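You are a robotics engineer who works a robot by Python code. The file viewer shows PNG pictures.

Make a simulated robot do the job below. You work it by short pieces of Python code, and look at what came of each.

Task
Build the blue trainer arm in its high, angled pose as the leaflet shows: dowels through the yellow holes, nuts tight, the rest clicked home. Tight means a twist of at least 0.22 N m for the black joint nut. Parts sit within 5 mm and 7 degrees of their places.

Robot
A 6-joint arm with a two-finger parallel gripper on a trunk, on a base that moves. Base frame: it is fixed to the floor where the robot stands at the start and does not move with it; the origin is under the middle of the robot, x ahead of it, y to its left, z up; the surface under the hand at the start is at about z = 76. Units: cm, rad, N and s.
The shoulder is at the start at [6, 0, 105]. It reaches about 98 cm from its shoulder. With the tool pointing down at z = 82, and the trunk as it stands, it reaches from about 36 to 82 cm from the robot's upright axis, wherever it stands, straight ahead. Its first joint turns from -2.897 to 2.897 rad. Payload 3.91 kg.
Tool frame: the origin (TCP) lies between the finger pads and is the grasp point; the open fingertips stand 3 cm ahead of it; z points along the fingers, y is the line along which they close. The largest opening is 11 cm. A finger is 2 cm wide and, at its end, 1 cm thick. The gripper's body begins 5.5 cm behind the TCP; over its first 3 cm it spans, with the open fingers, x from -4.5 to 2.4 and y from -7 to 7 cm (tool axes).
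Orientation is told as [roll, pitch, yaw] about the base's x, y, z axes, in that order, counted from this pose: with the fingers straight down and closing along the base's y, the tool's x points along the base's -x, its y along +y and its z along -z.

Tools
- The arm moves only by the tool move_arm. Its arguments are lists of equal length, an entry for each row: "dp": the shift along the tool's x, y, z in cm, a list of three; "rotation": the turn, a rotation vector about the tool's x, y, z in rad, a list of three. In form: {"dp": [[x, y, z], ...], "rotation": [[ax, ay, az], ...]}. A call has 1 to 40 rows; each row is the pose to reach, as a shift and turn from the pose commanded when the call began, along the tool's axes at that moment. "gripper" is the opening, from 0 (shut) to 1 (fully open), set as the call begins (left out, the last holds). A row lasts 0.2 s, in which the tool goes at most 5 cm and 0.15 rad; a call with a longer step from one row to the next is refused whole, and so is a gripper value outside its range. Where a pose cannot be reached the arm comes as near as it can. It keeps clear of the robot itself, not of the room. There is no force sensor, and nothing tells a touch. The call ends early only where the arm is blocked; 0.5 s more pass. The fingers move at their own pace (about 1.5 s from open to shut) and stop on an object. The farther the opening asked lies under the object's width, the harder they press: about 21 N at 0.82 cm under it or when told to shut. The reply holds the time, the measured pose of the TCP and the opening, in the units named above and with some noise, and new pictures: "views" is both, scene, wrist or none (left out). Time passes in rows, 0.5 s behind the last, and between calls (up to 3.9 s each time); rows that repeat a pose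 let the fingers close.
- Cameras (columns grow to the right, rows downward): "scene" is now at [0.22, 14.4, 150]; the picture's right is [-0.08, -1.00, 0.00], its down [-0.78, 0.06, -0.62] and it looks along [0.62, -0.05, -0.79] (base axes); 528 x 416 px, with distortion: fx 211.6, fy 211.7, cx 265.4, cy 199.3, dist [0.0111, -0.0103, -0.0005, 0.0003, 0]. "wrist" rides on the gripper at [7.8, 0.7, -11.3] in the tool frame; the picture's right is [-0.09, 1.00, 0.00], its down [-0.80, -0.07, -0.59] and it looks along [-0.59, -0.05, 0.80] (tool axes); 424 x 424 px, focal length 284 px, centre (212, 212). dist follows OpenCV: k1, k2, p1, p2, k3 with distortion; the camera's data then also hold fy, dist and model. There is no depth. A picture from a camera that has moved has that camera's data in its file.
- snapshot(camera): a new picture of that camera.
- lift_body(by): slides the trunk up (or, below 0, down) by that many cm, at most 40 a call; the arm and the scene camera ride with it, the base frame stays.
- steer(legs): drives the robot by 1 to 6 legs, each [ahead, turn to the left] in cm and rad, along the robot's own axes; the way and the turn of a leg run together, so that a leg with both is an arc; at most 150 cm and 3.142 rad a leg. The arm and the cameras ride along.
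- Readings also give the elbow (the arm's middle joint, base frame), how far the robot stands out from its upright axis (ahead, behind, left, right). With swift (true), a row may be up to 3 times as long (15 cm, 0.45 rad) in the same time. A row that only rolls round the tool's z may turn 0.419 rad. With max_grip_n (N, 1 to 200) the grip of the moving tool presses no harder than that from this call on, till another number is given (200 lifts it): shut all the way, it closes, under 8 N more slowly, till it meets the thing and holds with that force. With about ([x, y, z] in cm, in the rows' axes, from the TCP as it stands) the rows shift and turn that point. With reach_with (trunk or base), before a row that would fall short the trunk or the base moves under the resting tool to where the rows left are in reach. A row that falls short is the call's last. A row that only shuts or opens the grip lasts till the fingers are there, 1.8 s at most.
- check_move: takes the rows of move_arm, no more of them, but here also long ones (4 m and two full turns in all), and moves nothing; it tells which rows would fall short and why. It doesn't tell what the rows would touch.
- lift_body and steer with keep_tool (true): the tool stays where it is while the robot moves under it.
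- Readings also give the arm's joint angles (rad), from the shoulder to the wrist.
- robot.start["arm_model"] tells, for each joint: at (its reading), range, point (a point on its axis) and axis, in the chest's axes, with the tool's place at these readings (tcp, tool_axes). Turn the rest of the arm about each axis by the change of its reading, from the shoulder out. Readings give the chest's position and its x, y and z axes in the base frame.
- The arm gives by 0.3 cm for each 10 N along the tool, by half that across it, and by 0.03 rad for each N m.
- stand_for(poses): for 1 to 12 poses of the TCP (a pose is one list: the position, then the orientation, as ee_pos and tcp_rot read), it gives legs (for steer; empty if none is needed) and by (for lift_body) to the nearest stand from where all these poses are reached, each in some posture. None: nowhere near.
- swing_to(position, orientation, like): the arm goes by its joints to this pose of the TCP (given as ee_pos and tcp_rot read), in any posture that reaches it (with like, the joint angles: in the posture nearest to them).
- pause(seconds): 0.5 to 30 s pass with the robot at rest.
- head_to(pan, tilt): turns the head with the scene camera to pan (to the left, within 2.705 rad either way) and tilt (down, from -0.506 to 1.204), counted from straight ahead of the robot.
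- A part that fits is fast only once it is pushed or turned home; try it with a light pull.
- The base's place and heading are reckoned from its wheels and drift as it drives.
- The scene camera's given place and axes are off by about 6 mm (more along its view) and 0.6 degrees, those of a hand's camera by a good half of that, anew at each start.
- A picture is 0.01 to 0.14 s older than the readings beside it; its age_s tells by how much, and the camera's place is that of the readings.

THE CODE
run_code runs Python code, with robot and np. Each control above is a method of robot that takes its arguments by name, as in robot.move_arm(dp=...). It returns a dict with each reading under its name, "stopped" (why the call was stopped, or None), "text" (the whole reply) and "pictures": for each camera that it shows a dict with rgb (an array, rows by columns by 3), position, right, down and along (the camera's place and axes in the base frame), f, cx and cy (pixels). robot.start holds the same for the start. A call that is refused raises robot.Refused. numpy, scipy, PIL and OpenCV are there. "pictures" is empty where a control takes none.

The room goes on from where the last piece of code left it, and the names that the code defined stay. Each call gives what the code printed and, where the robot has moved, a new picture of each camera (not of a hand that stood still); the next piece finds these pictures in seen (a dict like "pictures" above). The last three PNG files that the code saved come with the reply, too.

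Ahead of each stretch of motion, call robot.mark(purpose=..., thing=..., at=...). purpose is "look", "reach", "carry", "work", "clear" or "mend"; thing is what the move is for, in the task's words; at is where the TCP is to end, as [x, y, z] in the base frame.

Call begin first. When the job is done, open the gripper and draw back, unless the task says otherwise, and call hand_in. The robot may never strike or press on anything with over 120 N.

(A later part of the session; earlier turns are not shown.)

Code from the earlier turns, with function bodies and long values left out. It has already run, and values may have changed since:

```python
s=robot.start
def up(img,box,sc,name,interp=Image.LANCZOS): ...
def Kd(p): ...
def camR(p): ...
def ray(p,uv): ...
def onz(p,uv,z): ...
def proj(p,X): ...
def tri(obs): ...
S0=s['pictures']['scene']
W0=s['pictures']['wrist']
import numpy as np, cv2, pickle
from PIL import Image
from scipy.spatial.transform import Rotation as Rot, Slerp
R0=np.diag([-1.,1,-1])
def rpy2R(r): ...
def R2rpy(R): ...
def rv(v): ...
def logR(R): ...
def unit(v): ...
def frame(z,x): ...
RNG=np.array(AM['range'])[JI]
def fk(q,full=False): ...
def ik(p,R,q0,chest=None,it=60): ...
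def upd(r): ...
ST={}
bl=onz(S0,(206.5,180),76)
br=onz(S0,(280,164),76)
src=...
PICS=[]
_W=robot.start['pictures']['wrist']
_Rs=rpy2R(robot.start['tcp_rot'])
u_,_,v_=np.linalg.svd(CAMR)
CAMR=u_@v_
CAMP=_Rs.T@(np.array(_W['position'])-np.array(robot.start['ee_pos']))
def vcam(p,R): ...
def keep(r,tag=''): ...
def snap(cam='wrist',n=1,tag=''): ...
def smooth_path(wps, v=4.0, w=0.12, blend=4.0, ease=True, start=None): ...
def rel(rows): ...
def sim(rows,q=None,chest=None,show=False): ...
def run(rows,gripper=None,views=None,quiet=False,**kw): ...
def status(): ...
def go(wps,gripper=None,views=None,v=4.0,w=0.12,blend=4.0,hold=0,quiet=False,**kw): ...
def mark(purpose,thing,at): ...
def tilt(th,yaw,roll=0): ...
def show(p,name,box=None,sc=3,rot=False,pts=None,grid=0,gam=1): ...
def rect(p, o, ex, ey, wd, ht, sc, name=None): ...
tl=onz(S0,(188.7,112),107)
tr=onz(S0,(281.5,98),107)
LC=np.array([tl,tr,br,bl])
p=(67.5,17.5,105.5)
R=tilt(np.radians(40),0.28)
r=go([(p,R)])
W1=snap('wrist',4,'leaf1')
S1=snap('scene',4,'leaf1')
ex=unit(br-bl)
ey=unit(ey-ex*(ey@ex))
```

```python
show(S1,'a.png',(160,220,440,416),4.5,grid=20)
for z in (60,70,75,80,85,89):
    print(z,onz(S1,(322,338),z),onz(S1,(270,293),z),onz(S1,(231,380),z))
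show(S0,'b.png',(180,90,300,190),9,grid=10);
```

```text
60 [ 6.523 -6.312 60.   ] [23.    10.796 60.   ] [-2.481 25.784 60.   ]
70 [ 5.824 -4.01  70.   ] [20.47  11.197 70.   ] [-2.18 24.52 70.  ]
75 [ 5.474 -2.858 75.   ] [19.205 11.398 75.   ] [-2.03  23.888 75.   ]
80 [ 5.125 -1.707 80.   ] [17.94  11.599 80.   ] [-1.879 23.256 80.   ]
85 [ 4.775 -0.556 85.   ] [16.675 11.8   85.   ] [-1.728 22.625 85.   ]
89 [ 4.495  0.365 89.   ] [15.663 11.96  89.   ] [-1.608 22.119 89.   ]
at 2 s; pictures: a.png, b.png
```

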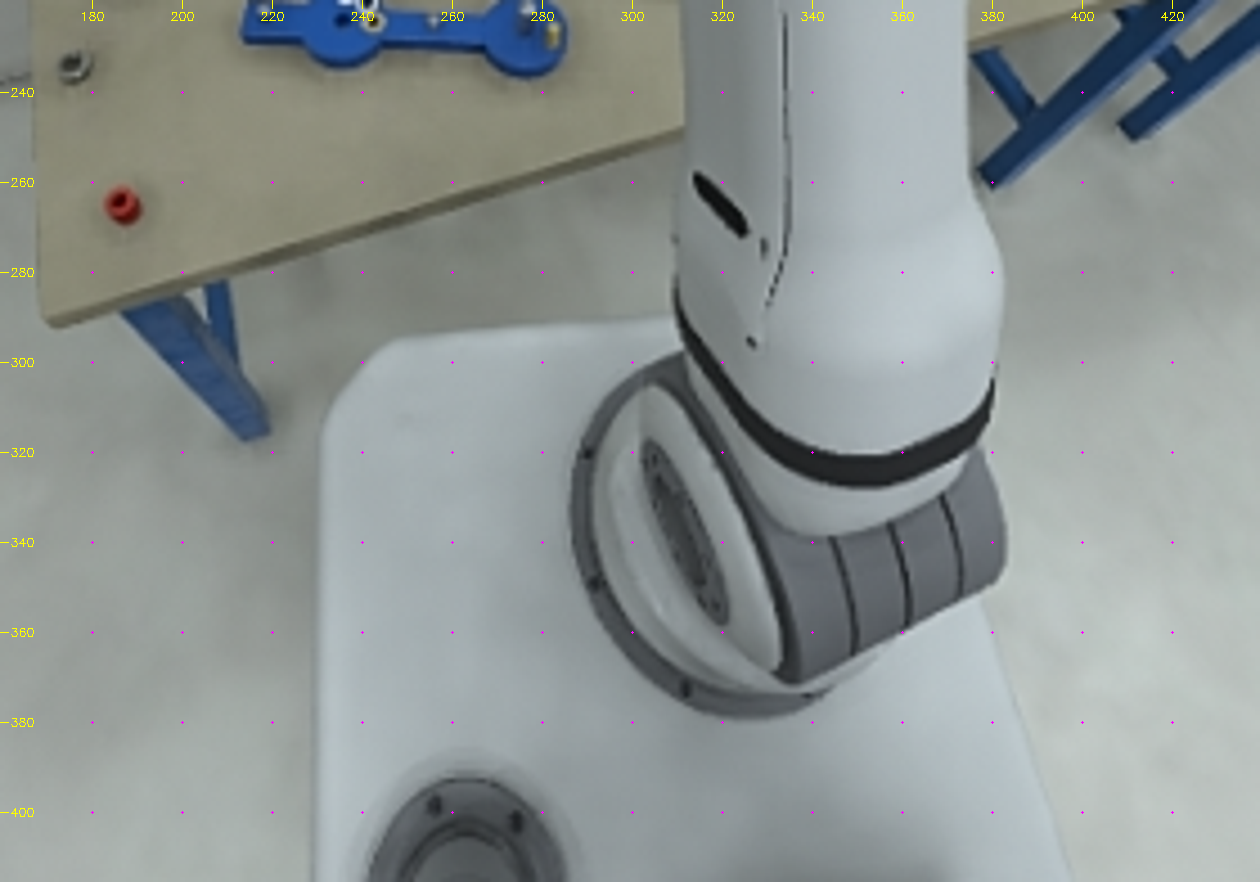

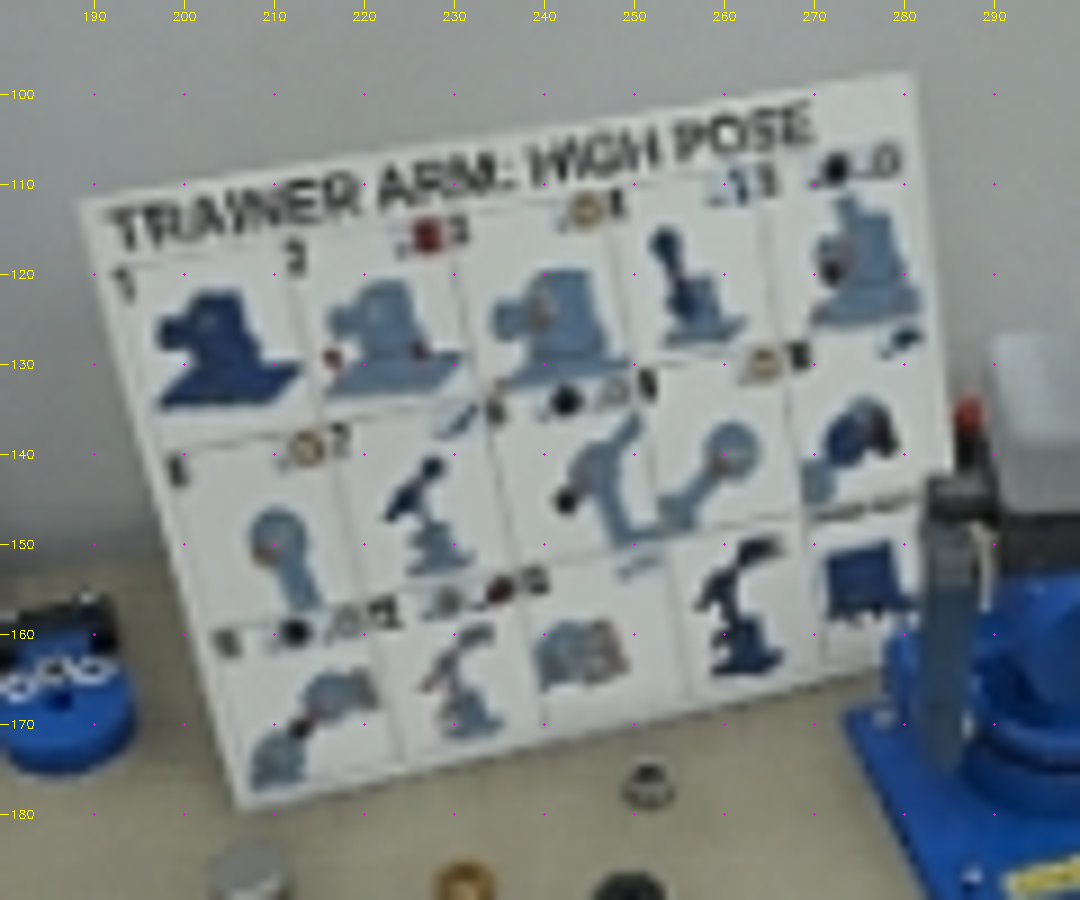

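```python
LP=[]
for a,b in [((215.3,136.7),(276.4,129.5)),((219.5,156.2),(276.4,48.9)),((268.5,146.8),(64.9,63.8)),((266.3,127.5),(79.8,141.8)),((281.3,97.6),(30,233))]:
    X,e=tri([(S0,a),(W1,b)]);print(X,e);LP.append(X)
LP=np.array(LP+[bl]);c=LP.mean(0);n=np.linalg.svd(LP-c)[2][2];n*=-np.sign(n[0]);print(c,n,(LP-c)@n)
def onpl(p,uv,c,n):
    v=ray(p,uv);o=np.array(p['position']);return (o+v*(((c-o)@n)/(v@n))[:,None]).squeeze()
LC=onpl(S1,[(188.4,111.5),(281.3,97.6),(298,160),(206.2,179.8)],c,n);print(LC)
LC=onpl(S0,[(188.4,111.5),(281.3,97.6),(288,162),(206.2,179.8)],c,n);print(LC)
Lc,Ln=c,n
for th,p in [(30,(69,16,92)),(30,(70,17,91)),(25,(69,16,92)),(32,(69,17,93))]:
    R=tilt(np.radians(th),0.26);cm=vcam(p,R)
    print(th,p,'clear',(np.array(p)+3*R[:,2]-Lc)@Ln,(np.array(p)-5.5*R[:,2]-4.5*R[:,0]-Lc)@Ln,proj(cm,np.r_[LC[2:],LP[1:3]]).round(0).tolist(),sim(smooth_path([(p,R)])))
```

```text
[86.441 31.333 89.972] [array([ 0. , -0.2]), array([ 0.2, -0.5])]
[82.519 30.563 81.137] [array([0.2, 0.4]), array([0.4, 1.9])]
[79.454  6.812 88.464] [array([ 0.1, -0.8]), array([ 0.2, -4. ])]
[85.507  7.251 93.958] [array([0.3, 0.4]), array([1.6, 1.8])]
[ 96.044  -0.566 102.15 ] [array([0.5, 0.5]), array([2.3, 1.4])]
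[83.68  18.755 88.614] [-0.606  0.188  0.773] [ 1.746 -2.849  0.196  0.856 -0.673  0.724]
[[100.094  44.241  95.276]
 [ 95.605  -0.23  102.595]
 [ 72.144  -5.961  85.589]
 [ 72.755  37.447  75.488]]
[[100.101  44.243  95.281]
 [ 95.608  -0.231 102.597]
 [ 72.265  -1.5    84.597]
 [ 72.758  37.448  75.49 ]]
30 (69, 16, 92) clear 8.182339444535994 15.798956252697764 [[-100.0, 101.0], [413.0, 76.0], [310.0, 174.0], [75.0, 215.0]] {'n': 6, 'err': np.float64(0.0), 'qend': array([-0.246,  0.647,  1.759,  0.035,  0.212, -0.047]), 'maxstep': array([0.007, 0.061, 0.018, 0.014, 0.009, 0.014]), 'margin': array([2.584, 1.412, 0.747, 2.828, 1.775, 2.955]), 'minJ6': np.float64(0.21)}
30 (70, 17, 91) clear 6.991836711449404 14.608453519611176 [[-145.0, 99.0], [417.0, 74.0], [308.0, 177.0], [56.0, 222.0]] {'n': 6, 'err': np.float64(0.0), 'qend': array([-0.259,  0.686,  1.717,  0.004,  0.215, -0.005]), 'maxstep': array([0.004, 0.071, 0.029, 0.011, 0.01 , 0.01 ]), 'margin': array([2.584, 1.373, 0.75 , 2.849, 1.775, 2.985]), 'minJ6': np.float64(0.21)}
25 (69, 16, 92) clear 8.213693651505748 15.374988837505278 [[-87.0, 108.0], [408.0, 94.0], [311.0, 189.0], [76.0, 225.0]] {'n': 6, 'err': np.float64(0.0), 'qend': array([-0.246,  0.664,  1.697,  0.018,  0.344, -0.03 ]), 'maxstep': array([0.007, 0.065, 0.033, 0.013, 0.03 , 0.013]), 'margin': array([2.584, 1.396, 0.751, 2.841, 1.663, 2.972]), 'minJ6': np.float64(0.23)}
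32 (69, 17, 93) clear 9.136893587459536 16.919587765326366 [[-119.0, 83.0], [404.0, 60.0], [301.0, 160.0], [63.0, 200.0]] {'n': 5, 'err': np.float64(0.0), 'qend': array([-0.263,  0.63 ,  1.77 , -0.009,  0.183,  0.012]), 'maxstep': array([0.004, 0.073, 0.016, 0.009, 0.014, 0.009]), 'margin': array([2.584, 1.43 , 0.747, 2.851, 1.775, 2.988]), 'minJ6': np.float64(0.18)}
at 2 s; pictures: none, as the robot has not moved
```

```python
from scipy.optimize import least_squares
G=[((1,0),(517,141)),((2,0),(735,128)),((3,0),(950,116)),((0,1),(283,396)),((1,1),(515,383)),((2,1),(750,367)),((3,1),(975,355)),((4,1),(1203,342)),((5,1),(1425,330)),((0,2),(264,686)),((1,2),(515,667)),((2,2),(764,650)),((3,2),(1008,633)),((4,2),(1255,615))]
ij=np.array([g[0] for g in G],float);uv=np.array([(423.5-g[1][0]/3.5,239.5-g[1][1]/3.5) for g in G])
GS=[((1,1),(215.3,136.7)),((1,2),(219.5,156.2)),((4,2),(268.5,146.8)),((4,1),(266.3,127.5)),((0,0),(191.3,119.3))]
def lf(x):
    ex=np.array([np.sin(x[3]),-np.cos(x[3]),0]);d=np.array([np.cos(x[3]),np.sin(x[3]),0]);ey=-d*np.sin(x[4])+np.array([0,0,-np.cos(x[4])])
    return x[:3],ex,ey
def res(x):
    o,ex,ey=lf(x);f=lambda ij:o+ij[:,:1]*x[5]*ex+ij[:,1:]*x[6]*ey
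    return np.r_[(proj(W1,f(ij))-uv).ravel(),(proj(S0,f(np.array([g[0] for g in GS],float)))-np.array([g[1] for g in GS])).ravel()*.5,((bl-o)@np.cross(ex,ey))*2]
x=least_squares(res,np.array([85,38,100,.23,.4,7.5,9.])).x;print(x,res(x).round(1))
Lo,Lex,Ley=lf(x);Ln=np.cross(Ley,Lex);Ln*=-np.sign(Ln[0]);Lc=Lo
LC=onpl(S0,[(188.4,111.5),(281.3,97.6),(288,163.5),(206.2,179.8)],Lc,Ln);print(LC,Ln)
pts=np.array([Lo+i*x[5]*Lex+j*x[6]*Ley for i,j in[(0,2),(5,2),(5,3),(0,3)]])
for th,p in [(30,(69,16,92)),(30,(68,17,93)),(25,(69,16,92)),(32,(69,17,93))]:
    R=tilt(np.radians(th),0.26);cm=vcam(p,R)
    print(th,p,'clear',(np.array(p)+3*R[:,2]-Lc)@Ln,(np.array(p)-5.5*R[:,2]-4.5*R[:,0]-Lc)@Ln,proj(cm,pts).round(0).tolist())
Lx=x
```

```text
[86.196 38.802 99.352  0.242  0.533  8.138  8.877] [-0.1  0.1  0.9  0.   1.4  0.2 -0.4 -0.8 -0.4 -0.3  1.  -0.8 -0.1 -0.1  0.2  0.3 -0.8  1.  -0.1  0.7  0.   0.1  0.1  0.1 -0.7 -0.  -0.  -0.5  1.1
 -0.   1.3 -0.1  1.3 -0.5  1.  -0.3  1.2 -0.1 -0.5]
[[ 87.501  40.478 102.184]
 [ 97.358  -0.499 101.728]
 [ 81.84   -3.701  74.868]
 [ 72.337  37.314  75.922]] [-0.836 -0.207  0.508]
30 (69, 16, 92) clear 12.75164466177862 17.936162615898382 [[396.0, 176.0], [1.0, 203.0], [-13.0, 116.0], [397.0, 83.0]]
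30 (68, 17, 93) clear 13.888906286422532 19.073424240542295 [[378.0, 172.0], [-2.0, 198.0], [-16.0, 114.0], [378.0, 83.0]]
25 (69, 16, 92) clear 12.890235304448087 17.349118962697812 [[397.0, 190.0], [3.0, 215.0], [-5.0, 131.0], [393.0, 100.0]]
32 (69, 17, 93) clear 13.002699141827277 18.46672237655151 [[385.0, 161.0], [-8.0, 189.0], [-25.0, 101.0], [387.0, 67.0]]
at 2 s; pictures: none, as the robot has not moved
```

```python
p=(71,17,95);R=tilt(np.radians(33),0.26);cm=vcam(p,R)
print('clear',(np.array(p)+3*R[:,2]-Lc)@Ln,proj(cm,pts).round(0).tolist(),sim(smooth_path([(p,R)])))
mark('look','leaflet',p)
r=go([(p,R)])
W2=snap('wrist',4,'leaf2');S2=snap('scene',4,'leaf2')
rect(W2,Lo+Ley*16.5+Lex*7,Lex,Ley,26,12,55,'a.png')
show(W2,'b.png',(0,0,424,240),3.5,rot=True,gam=.8);
```

```text
clear 12.321982878717737 [[395.0, 130.0], [-15.0, 160.0], [-34.0, 66.0], [399.0, 29.0]] {'n': 5, 'err': np.float64(0.0), 'qend': array([-0.254,  0.632,  1.703,  0.015,  0.231, -0.019]), 'maxstep': array([0.007, 0.074, 0.037, 0.012, 0.008, 0.011]), 'margin': array([2.584, 1.427, 0.751, 2.846, 1.775, 2.981]), 'minJ6': np.float64(0.22)}
t 3.9 tcp [71.03 17.02 95.04] err(tool) [-0.05   0.012 -0.015] rerr [-0.002  0.002 -0.002] gap 10.99 q [-0.253  0.632  1.702  0.021  0.234 -0.028]
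at 4 s; pictures: scene, wrist, a.png, b.png
```

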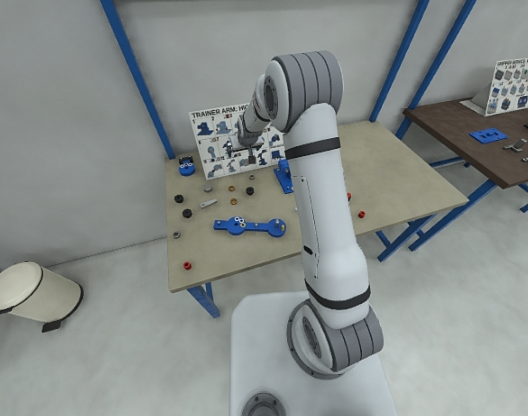

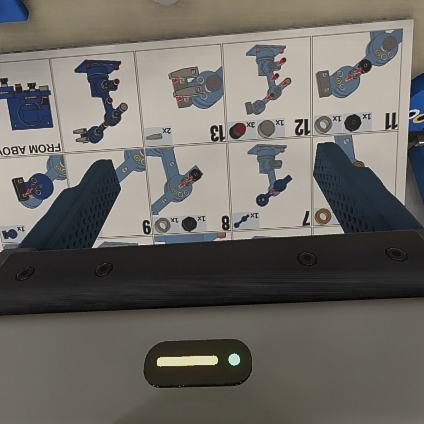

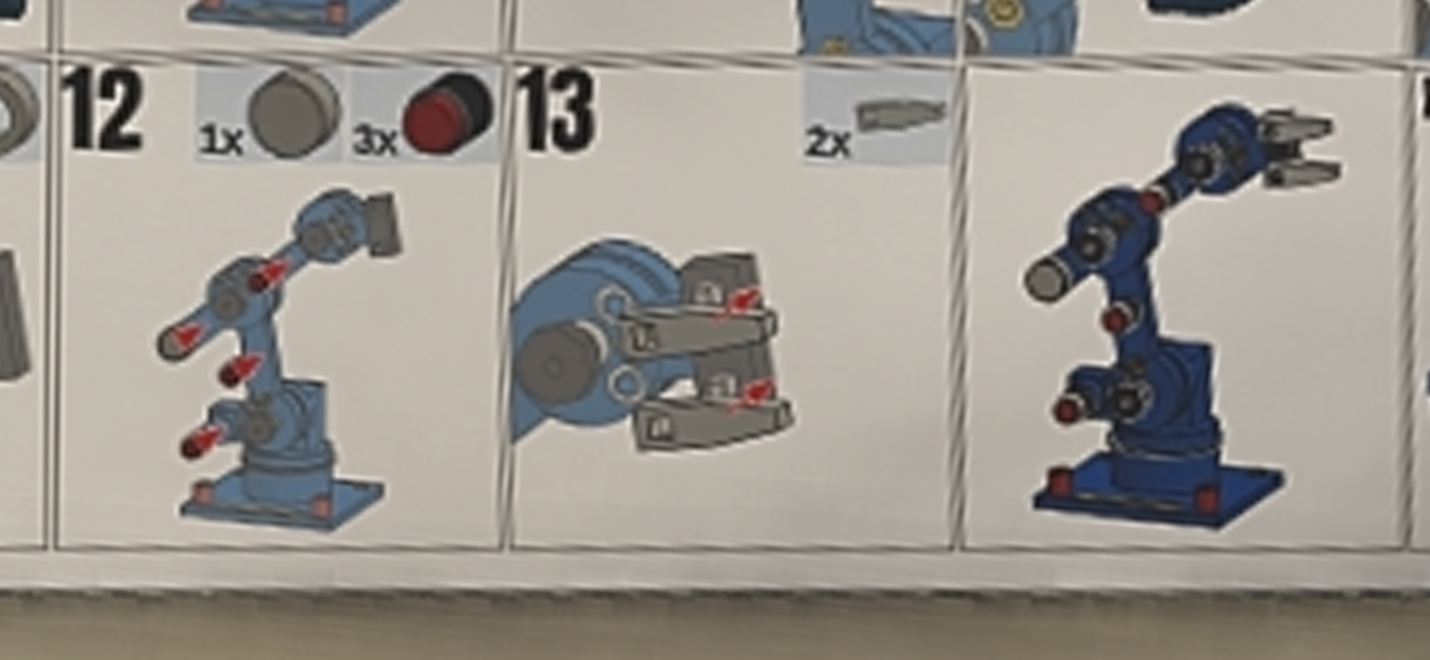

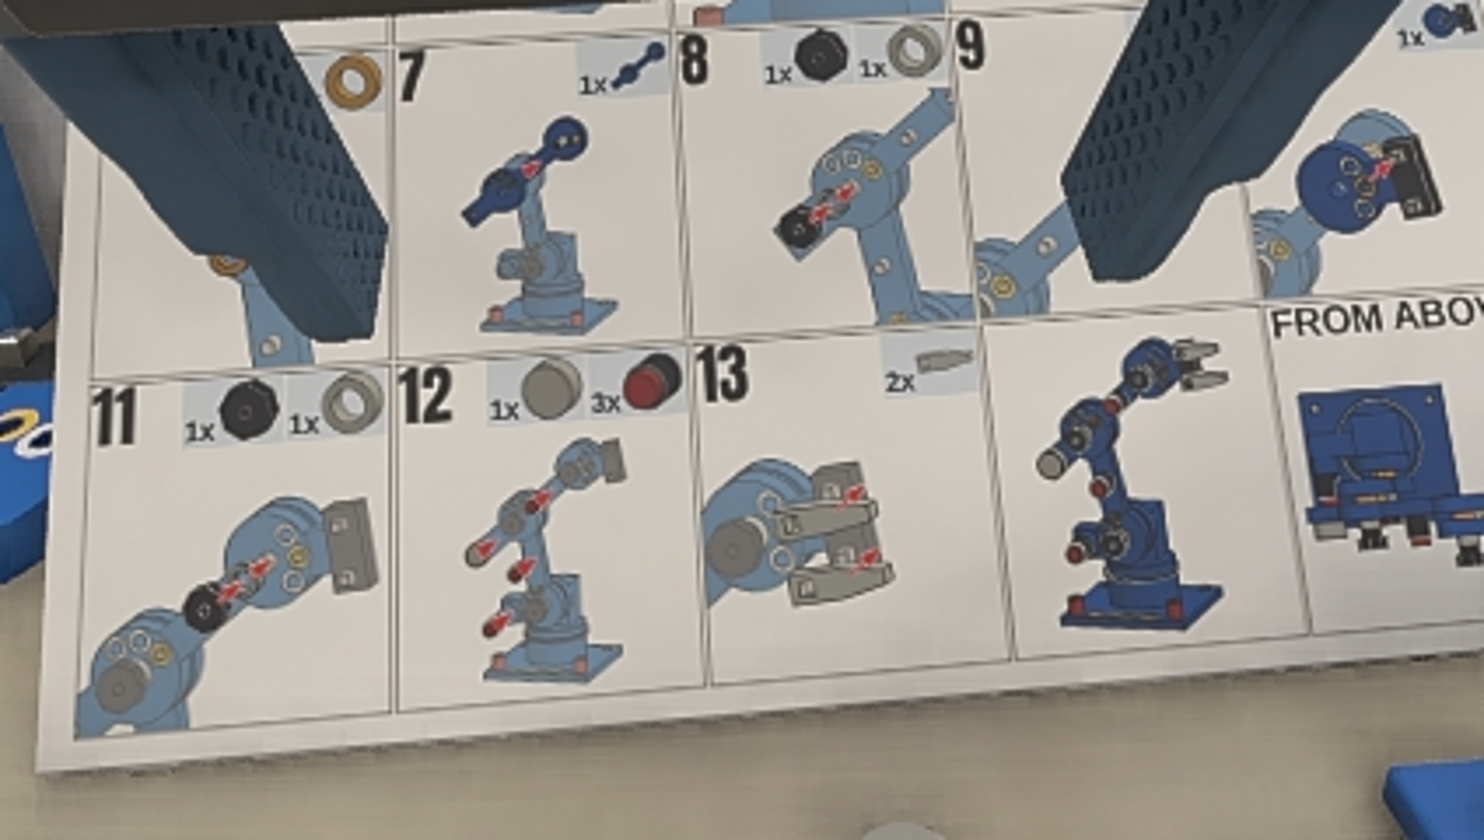

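```python
ps=[robot.snapshot(camera='wrist')['pictures']['wrist'] for i in range(6)]
for p in ps: print(p['position'],p['along'],p['right'],p['age_s'])
print(np.std([p['rgb'].astype(float) for p in ps],0).mean())
print(ST['r']['text'])
cm=vcam(ST['mp'],ST['mR']);print(cm['position'],cm['along']);cm=vcam(ST['p'],ST['R']);print(cm['position'],cm['along'])
for n,uv,z in [('shaft tip',(305.5,167.5),88),('dowel',(303,159),90),('bracket',(281,163),88),('pinFL',(288,187.5),78),('pinFR',(318.3,180),78)]: print(n,onz(S0,uv,z))
print(tri([(S0,(305.5,167.5)),(W0,(176,237))]),tri([(S0,(288,187.5)),(W0,(219,193))]),tri([(S0,(318.3,180)),(W0,(143.5,213))]),tri([(S1,(286.3,170.3)),(W0,(224,231))]))
r=robot.check_move(*[],**dict(zip(('dp','rotation'),rel([(np.array([30.3,40,85]),tilt(0,0.3))]))));print(r)
```

```text
[ 58.51  14.3  100.41] [ 0.917  0.191 -0.351] [-0.186  0.981  0.048] 0.043
[ 58.51  14.3  100.41] [ 0.917  0.191 -0.351] [-0.186  0.981  0.048] 0.043
[ 58.51  14.3  100.41] [ 0.917  0.191 -0.351] [-0.186  0.981  0.048] 0.043
[ 58.51  14.3  100.41] [ 0.917  0.191 -0.351] [-0.186  0.981  0.048] 0.043
[ 58.51  14.3  100.41] [ 0.917  0.191 -0.351] [-0.186  0.981  0.048] 0.043
[ 58.51  14.3  100.41] [ 0.917  0.191 -0.351] [-0.186  0.981  0.048] 0.043
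7.477615095493772
t: 3.9
ee_pos: [71.03, 17.02, 95.04]
tcp_rot: [0.001, -0.574, 0.262]
finger_gap: 10.99
joint angles: [-0.253, 0.632, 0.0, 1.702, 0.021, 0.234, -0.028]
elbow: [31.65, 6.49, 134.93]
joints allow a turn about the tool's z of: [2.967, -2.967]
trunk travel left (down, up): [-47.5, 13.5]
robot x, y, heading: [-0.48, 0.12, -0.001]
stands out: [75.0, 26.0, 26.3, 26.3]
chest position: [-0.01, 0.05, 105.03]
chest axes: [[1.0, 0.0, -0.0001], [0.0, 1.0, 0.0], [0.0001, 0.0, 1.0]]
head pan, tilt: [-0.077, 0.904]
[ 58.531  14.297 100.286] [ 0.915  0.193 -0.354]
[ 58.483  14.31  100.22 ] [ 0.916  0.191 -0.352]
shaft tip [64.543 -7.547 88.   ]
dowel [67.677 -6.785 90.   ]
bracket [68.121  2.421 88.   ]
pinFL [62.65  -0.679 78.   ]
pinFR [ 66.163 -15.403  78.   ]
(array([67.841, -9.036, 84.55 ]), [array([0.7, 0.4]), array([1.8, 1. ])]) (array([65.246, -1.335, 74.971]), [array([0.1, 0. ]), array([0.2, 0.1])]) (array([ 68.235, -16.684,  75.713]), [array([ 0.7, -0. ]), array([1.7, 0. ])]) (array([69.624, -0.73 , 81.711]), [array([0.3, 0.4]), array([0.9, 1.1])])
{'stopped': None, 'text': 'every row is in reach', 'every row is in reach': '', 'pictures': {}}
at 4 s; pictures: scene, wrist
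```

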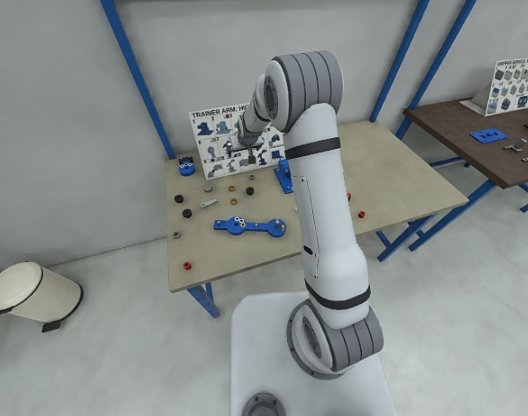

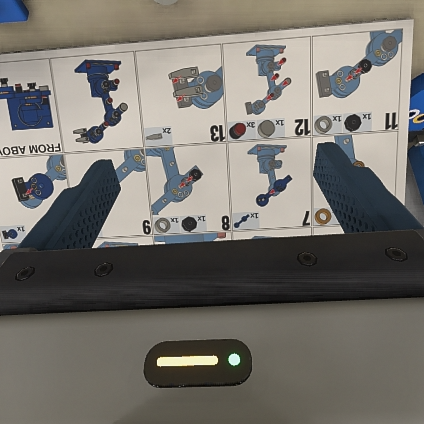

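```python
pA=(59,-1,99);RA=tilt(np.radians(22),0.05)
pB=(57,-25,97);RB=tilt(np.radians(20),0.35)
print(sim(smooth_path([((65,11,99),tilt(np.radians(28),.18)),(pA,RA),(pB,RB)])))
mark('look','base of the trainer arm',pA)
r=go([((65,11,99),tilt(np.radians(28),.18)),(pA,RA)])
W3=snap('wrist',6,'base1');W3['ee']=ST['mp'];W3['eR']=ST['mR']
mark('look','base of the trainer arm',pB)
r=go([(pB,RB)])
W4=snap('wrist',6,'base2');W4['ee']=ST['mp'];W4['eR']=ST['mR'];S4=snap('scene',8,'all')
show(W3,'a.png',(0,0,424,250),3.4,rot=True,gam=.8);show(W4,'b.png',(0,0,424,250),3.4,rot=True,gam=.8);show(S4,'c.png',(160,110,400,290),6,grid=20);
```

```text
{'n': 14, 'err': np.float64(0.0), 'qend': array([ 0.553,  0.496,  1.815,  0.454,  0.66 , -1.241]), 'maxstep': array([0.09 , 0.07 , 0.065, 0.101, 0.056, 0.212]), 'margin': array([2.309, 1.427, 0.541, 2.409, 1.347, 1.761]), 'minJ6': np.float64(0.23)}
t 5.9 tcp [58.9  -0.94 99.16] err(tool) [ 0.03   0.065 -0.185] rerr [-0.002 -0.     0.003] gap 10.99 q [ 0.031  0.328  2.028  0.087  0.401 -0.154]
t 8.0 tcp [ 56.95 -25.07  97.  ] err(tool) [ 0.067 -0.049 -0.024] rerr [ 0.    -0.003  0.003] gap 10.99 q [ 0.555  0.492  1.819  0.461  0.66  -1.244]
at 8 s; pictures: scene, wrist, a.png, b.png, c.png
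```

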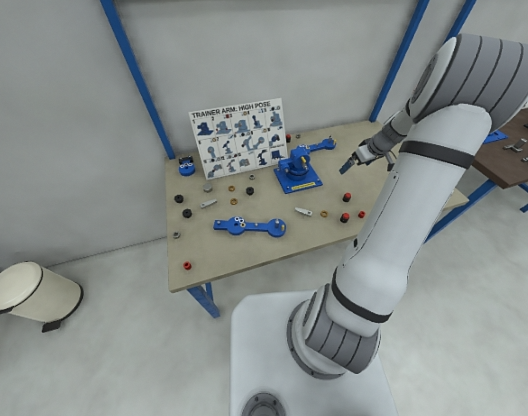

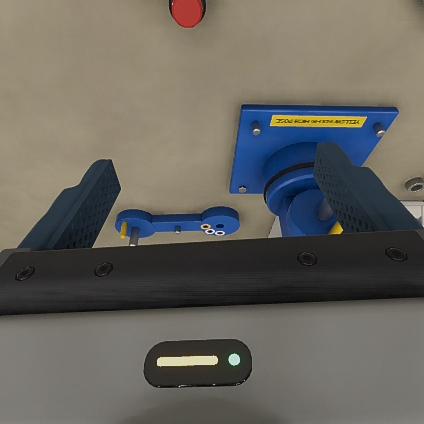

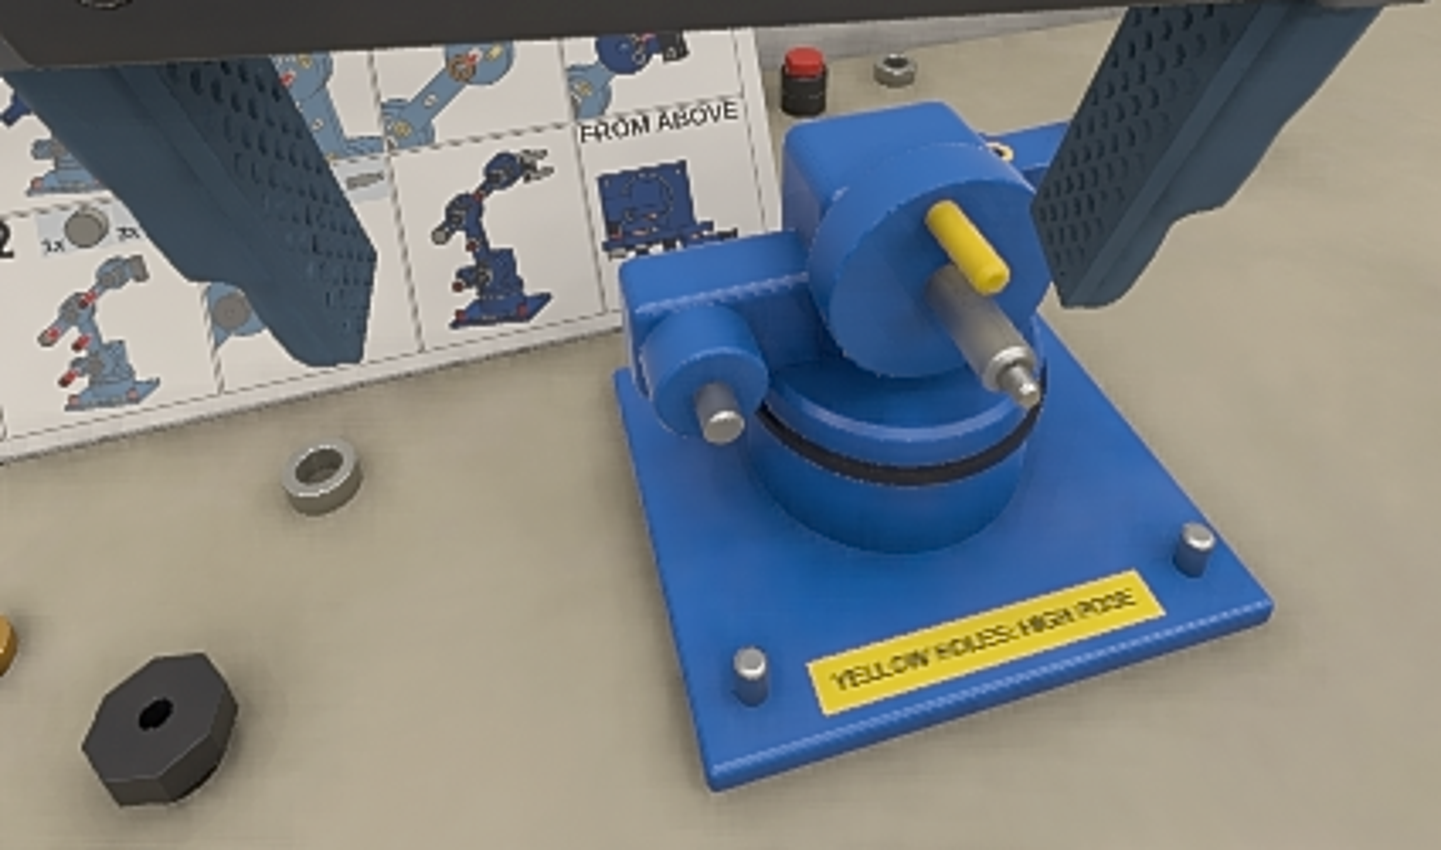

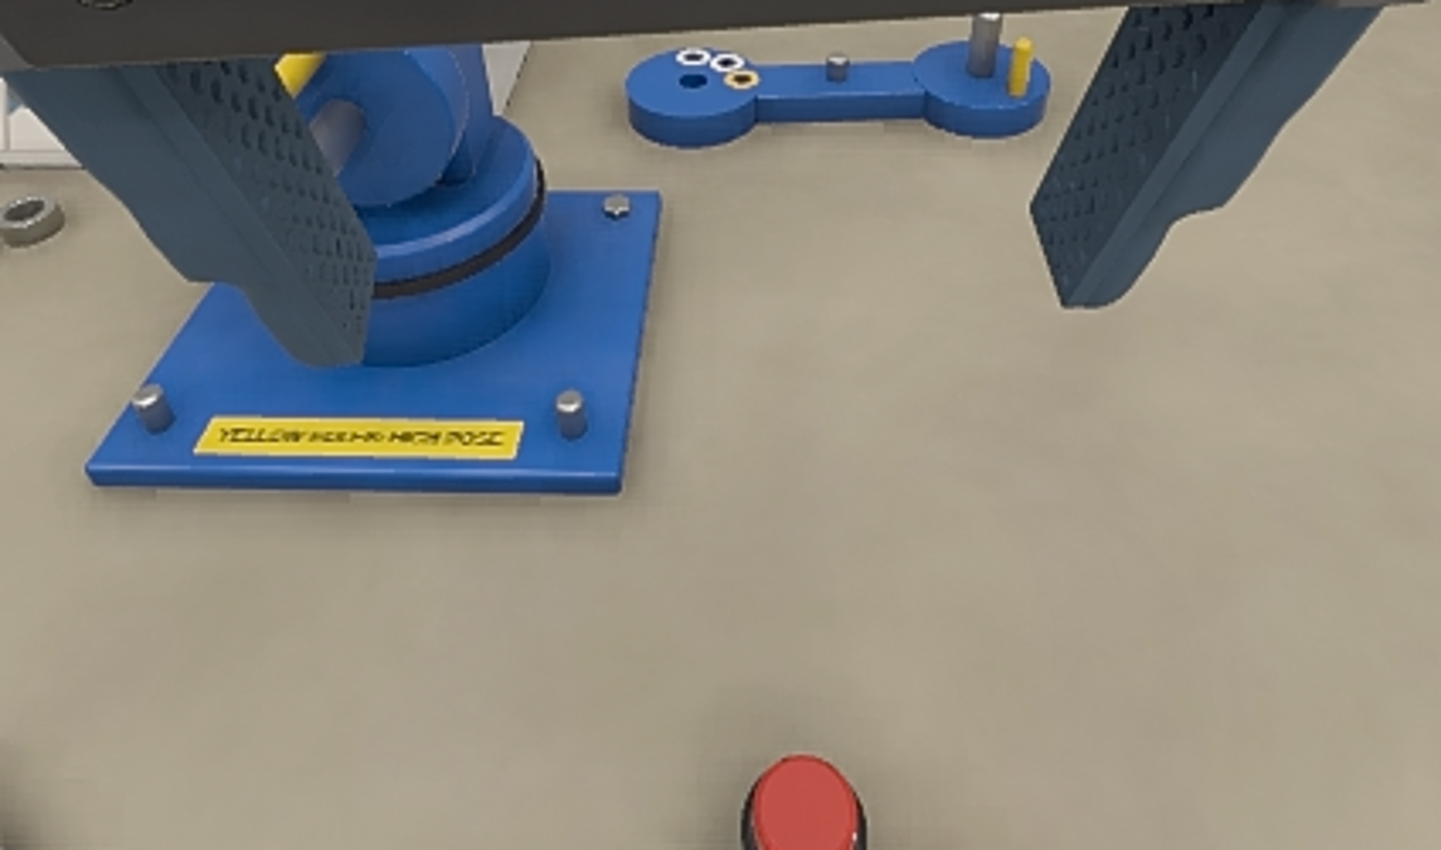

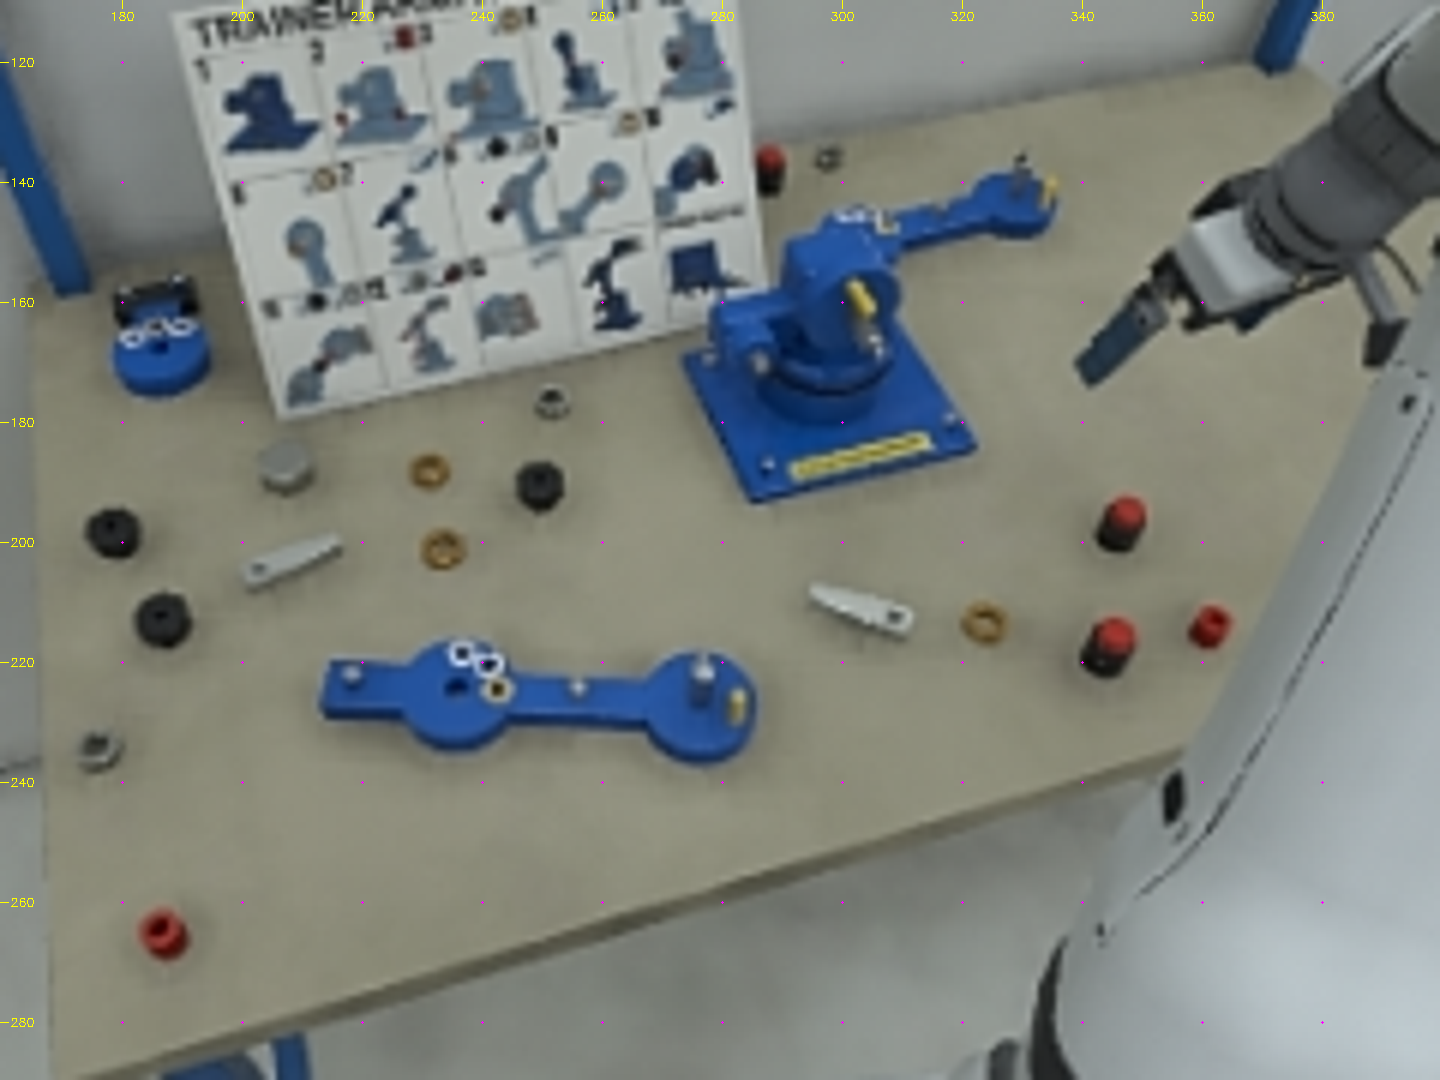

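```python
W0=dict(W0);W0['ee']=np.array(s['ee_pos']);W0['eR']=rpy2R(s['tcp_rot'])
for w in (W0,W3,W4):
    print(w['eR'].T@(w['position']-w['ee']),logR(CAMR.T@w['eR'].T@camR(w)))
show(W3,'a.png',(40,5,250,225),6,grid=10,gam=.8);show(W4,'b.png',(220,95,410,205),7.5,grid=10,gam=.8);show(W0,'c.png',(125,165,255,250),10,grid=10,gam=.8);
```

```text
[  7.881   0.619 -11.343] [-0. -0.  0.]
[  7.676   0.609 -11.34 ] [-0.001  0.001 -0.001]
[  7.861   0.666 -11.313] [-0.     0.    -0.001]
at 8 s; pictures: a.png, b.png, c.png
```

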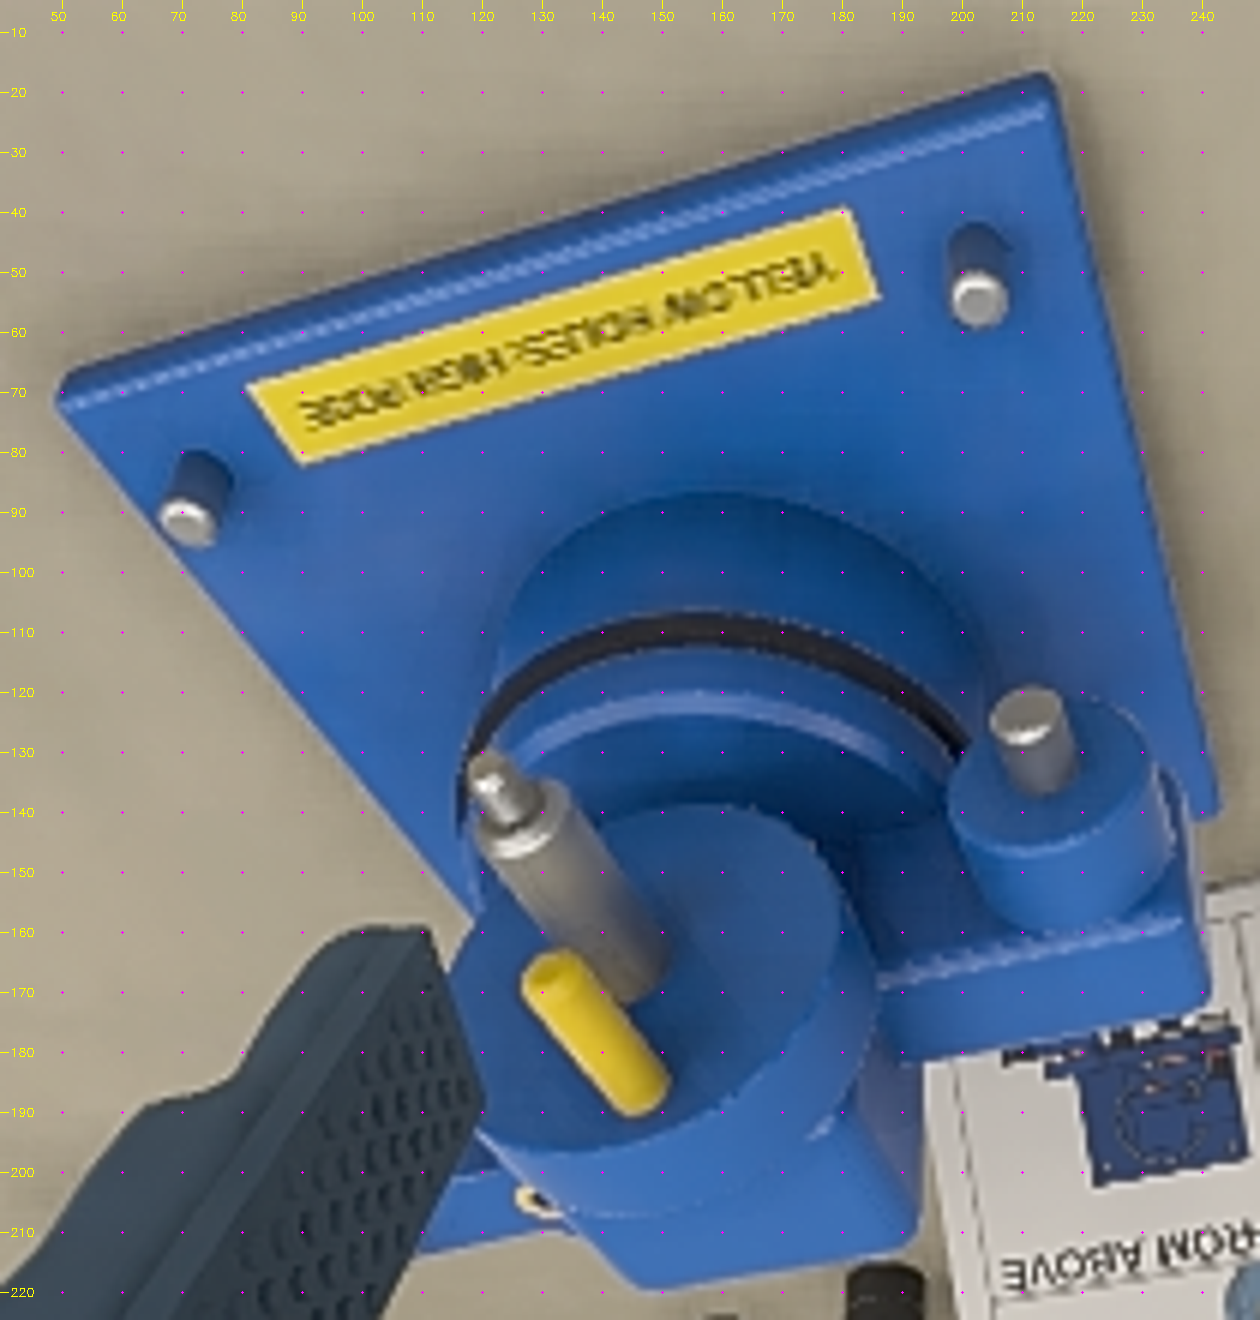

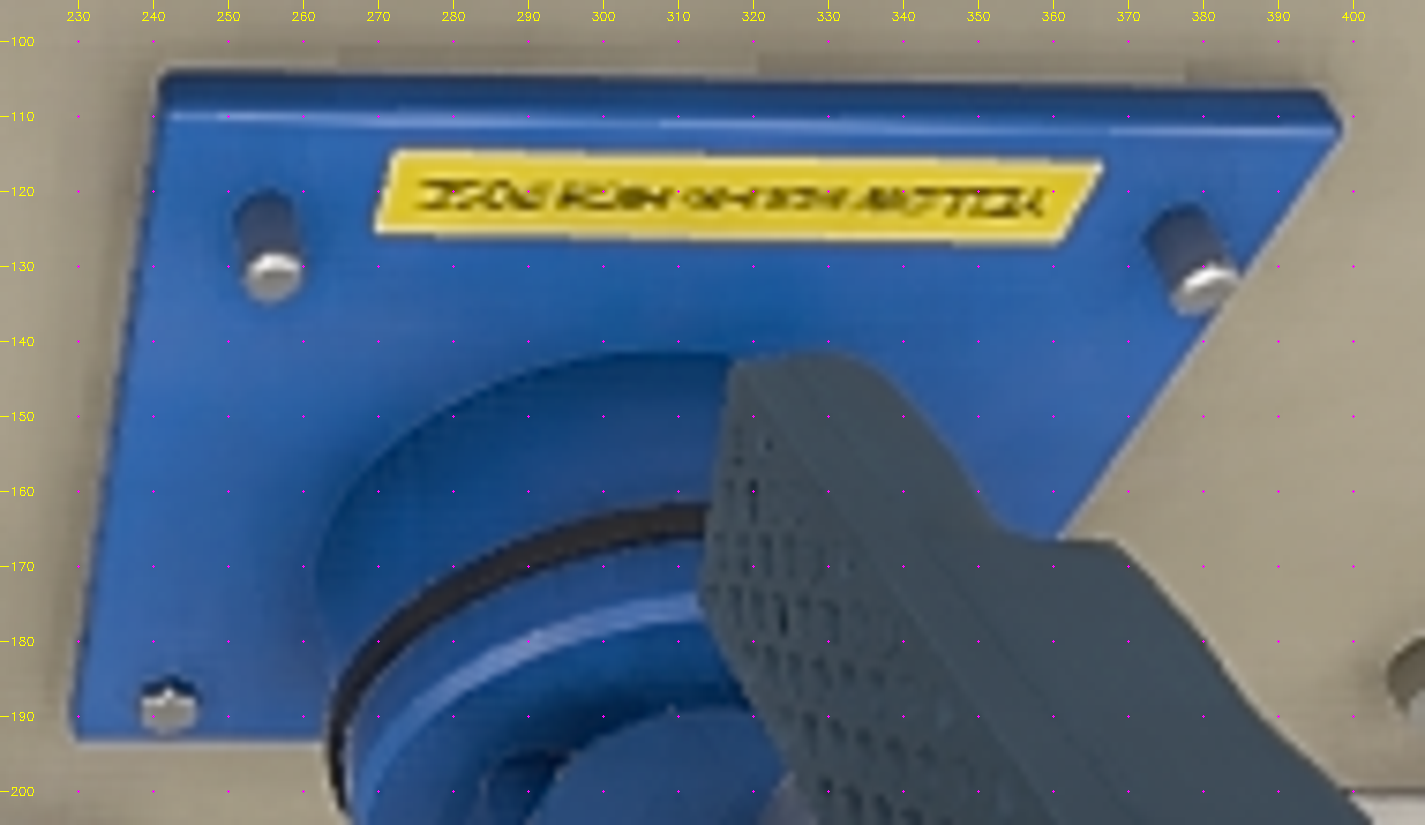

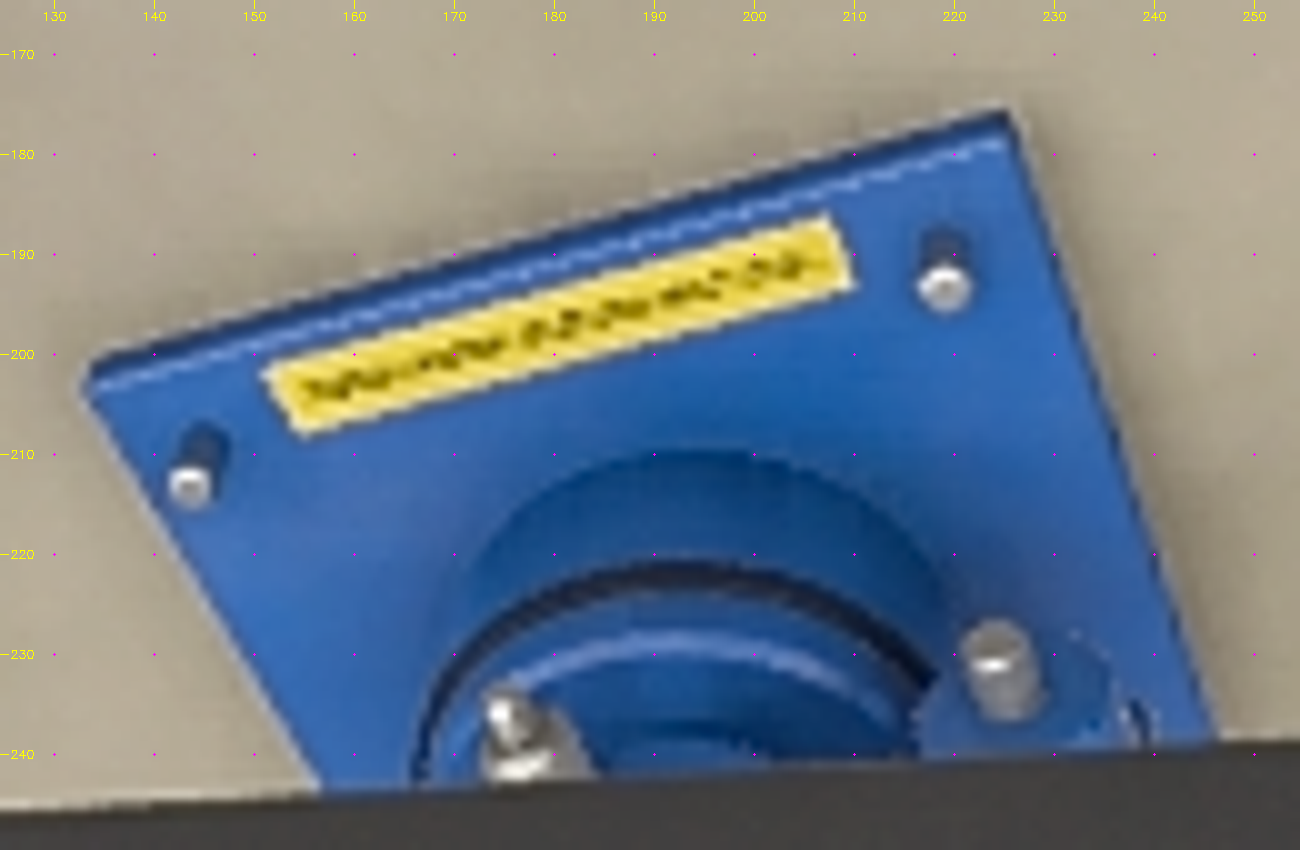

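```python
LAB={'W3':[(181.1,38.9),(186.4,54.1),(80.4,68.9),(89.75,82.25)],'W4':[(366.9,116.0),(361.2,127.1),(272.1,114.4),(269.4,125.6)],'W0':[(207.45,186.05),(210.15,193.35),(150.55,201.75),(154.35,208.45)]}
for i in range(4): print(tri([(globals()[k],v[i]) for k,v in LAB.items()]))
print('pinL',tri([(W3,(202.8,54.8)),(W4,(380.2,133.3)),(W0,(219,193.3))]))
print('pinR',tri([(W3,(70.9,92.2)),(W4,(256,131.9)),(W0,(143.5,213.3))]))
print('tip',tri([(W3,(120.3,132.8)),(W0,(175.5,235.3))]))
print('mpin',tri([(W3,(210.8,123.3)),(W0,(224,229.3))]))
for w in (W1,W2,W3,W4): print(w['cR'].T@(w['position']-w['cp']),logR(CAMR.T@w['cR'].T@camR(w)))
tc=vcam(np.zeros(3),np.eye(3));tc['position']=np.array([7.8,.65,-11.32])
fp=np.array([[sx,sy*5.495,z] for sy in(-1,1) for sx in(-1,1) for z in (3,2,1,0,-1,-2,-3)])
a=show(W4,None,(30,145,140,255),6,grid=10,gam=.6,pts=proj(tc,fp));b=show(W4,None,(300,130,410,240),6,grid=10,gam=.6,pts=proj(tc,fp))
Image.fromarray(np.hstack([a,b])).save('a.png')
```

```text
(array([62.574, -3.363, 76.729]), [array([ 0.1, -2. ]), array([-0.2,  0. ]), array([0. , 0.9])])
(array([64.096, -2.996, 76.871]), [array([ 0.1, -1.5]), array([-0.1,  0. ]), array([0. , 0.7])])
(array([ 65.185, -14.719,  76.651]), [array([-0.2, -1.8]), array([-0.1,  0. ]), array([0.1, 0.9])])
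(array([ 66.8  , -14.324,  76.67 ]), [array([-0.1, -1.6]), array([-0. ,  0.1]), array([0. , 0.8])])
pinL (array([63.432, -1.274, 78.251]), [array([-0. , -2.1]), array([-0. , -0.2]), array([0.1, 1.1])])
pinR (array([ 66.909, -16.232,  78.101]), [array([-0.3, -2. ]), array([ 0.2, -0.6]), array([0.1, 1.4])])
tip (array([63.705, -8.304, 88.729]), [array([-0.3, -1. ]), array([0.2, 0.5])])
mpin (array([61.718, -0.757, 90.434]), [array([ 1., -1.]), array([-0.5,  0.5])])
[  7.64    0.61  -11.423] [-0.002 -0.001 -0.004]
[  7.759   0.602 -11.489] [-0.001  0.    -0.001]
[  7.704   0.674 -11.525] [-0.001  0.001  0.003]
[  7.959   0.64  -11.314] [-0.003 -0.001  0.001]
at 8 s; pictures: a.png
```

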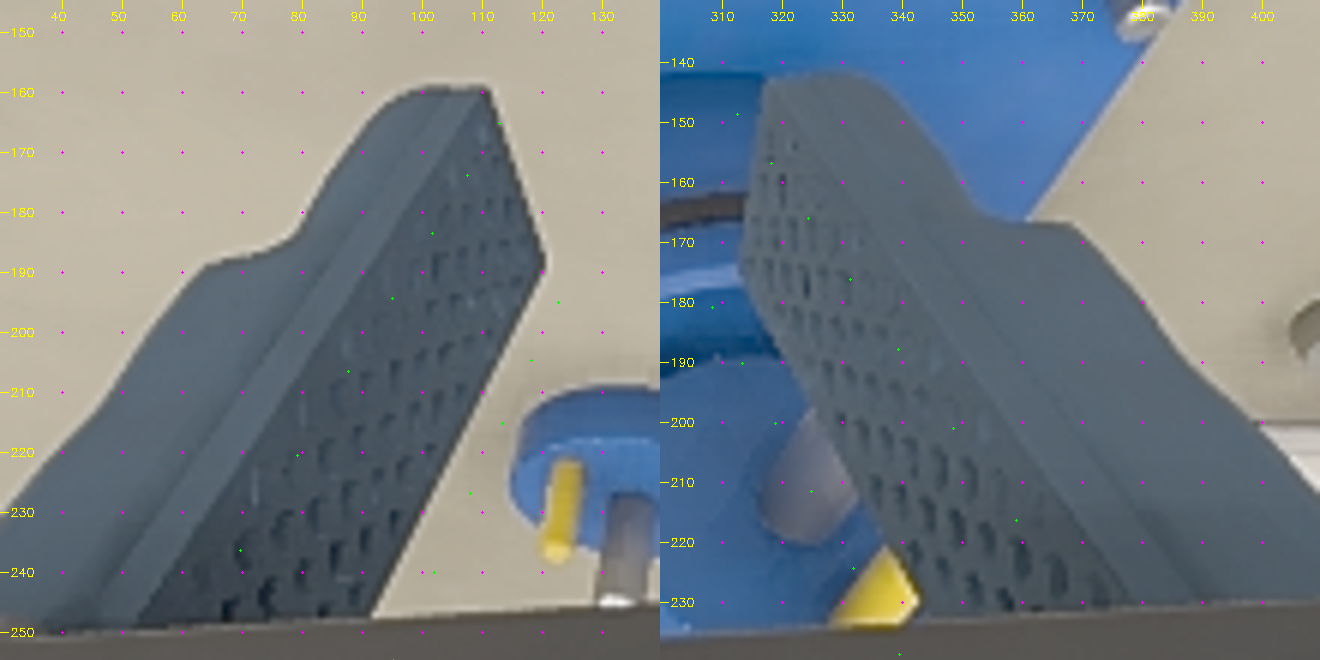

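```python
p=robot.snapshot(camera='wrist')['pictures']['wrist']
np.set_printoptions(precision=4,suppress=True,linewidth=150)
for w in (p,seen['wrist'],W4): print(w['position'],w['along'],w['right'])
print(ST['r']['ee_pos'],ST['r']['tcp_rot'],ST['r']['joint angles'],ST['r']['chest position'],ST['r']['chest axes'])
a,Ra=fk(ST['q']);print(ST['cp']+ST['cR']@a,R2rpy(ST['cR']@Ra),ST['p'],R2rpy(ST['R']))
for w in (S0,S1,S2,S4): print(w['position'],w['along'])
print(np.abs(p['rgb'].astype(float)-W4['rgb']).mean())
```

```text
[ 46.12 -28.29 104.91] [ 0.8008  0.236  -0.5505] [-0.2624  0.9644  0.0317]
[ 46.12 -28.29 104.91] [ 0.8008  0.236  -0.5505] [-0.2624  0.9644  0.0317]
[ 46.12 -28.29 104.91] [ 0.8008  0.236  -0.5505] [-0.2624  0.9644  0.0317]
[56.95, -25.07, 97.0] [0.001, -0.352, 0.347] [0.555, 0.492, 0.0, 1.819, 0.461, 0.66, -1.244] [0.01, 0.05, 105.02] [[1.0, 0.0, -0.0003], [0.0, 1.0, 0.0], [0.0003, 0.0, 1.0]]
[ 56.9295 -24.957   97.091 ] [ 0.0026 -0.3531  0.3456] [ 57. -25.  97.] [-0.     -0.3491  0.35  ]
[  0.22  14.4  150.  ] [ 0.6163 -0.0476 -0.7861]
[  0.23  14.41 150.  ] [ 0.6162 -0.0477 -0.7861]
[  0.22  14.4  150.  ] [ 0.6163 -0.0477 -0.7861]
[  0.26  14.4  150.  ] [ 0.6161 -0.0476 -0.7862]
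8.71193596475614
at 8 s; pictures: none, as the robot has not moved
```

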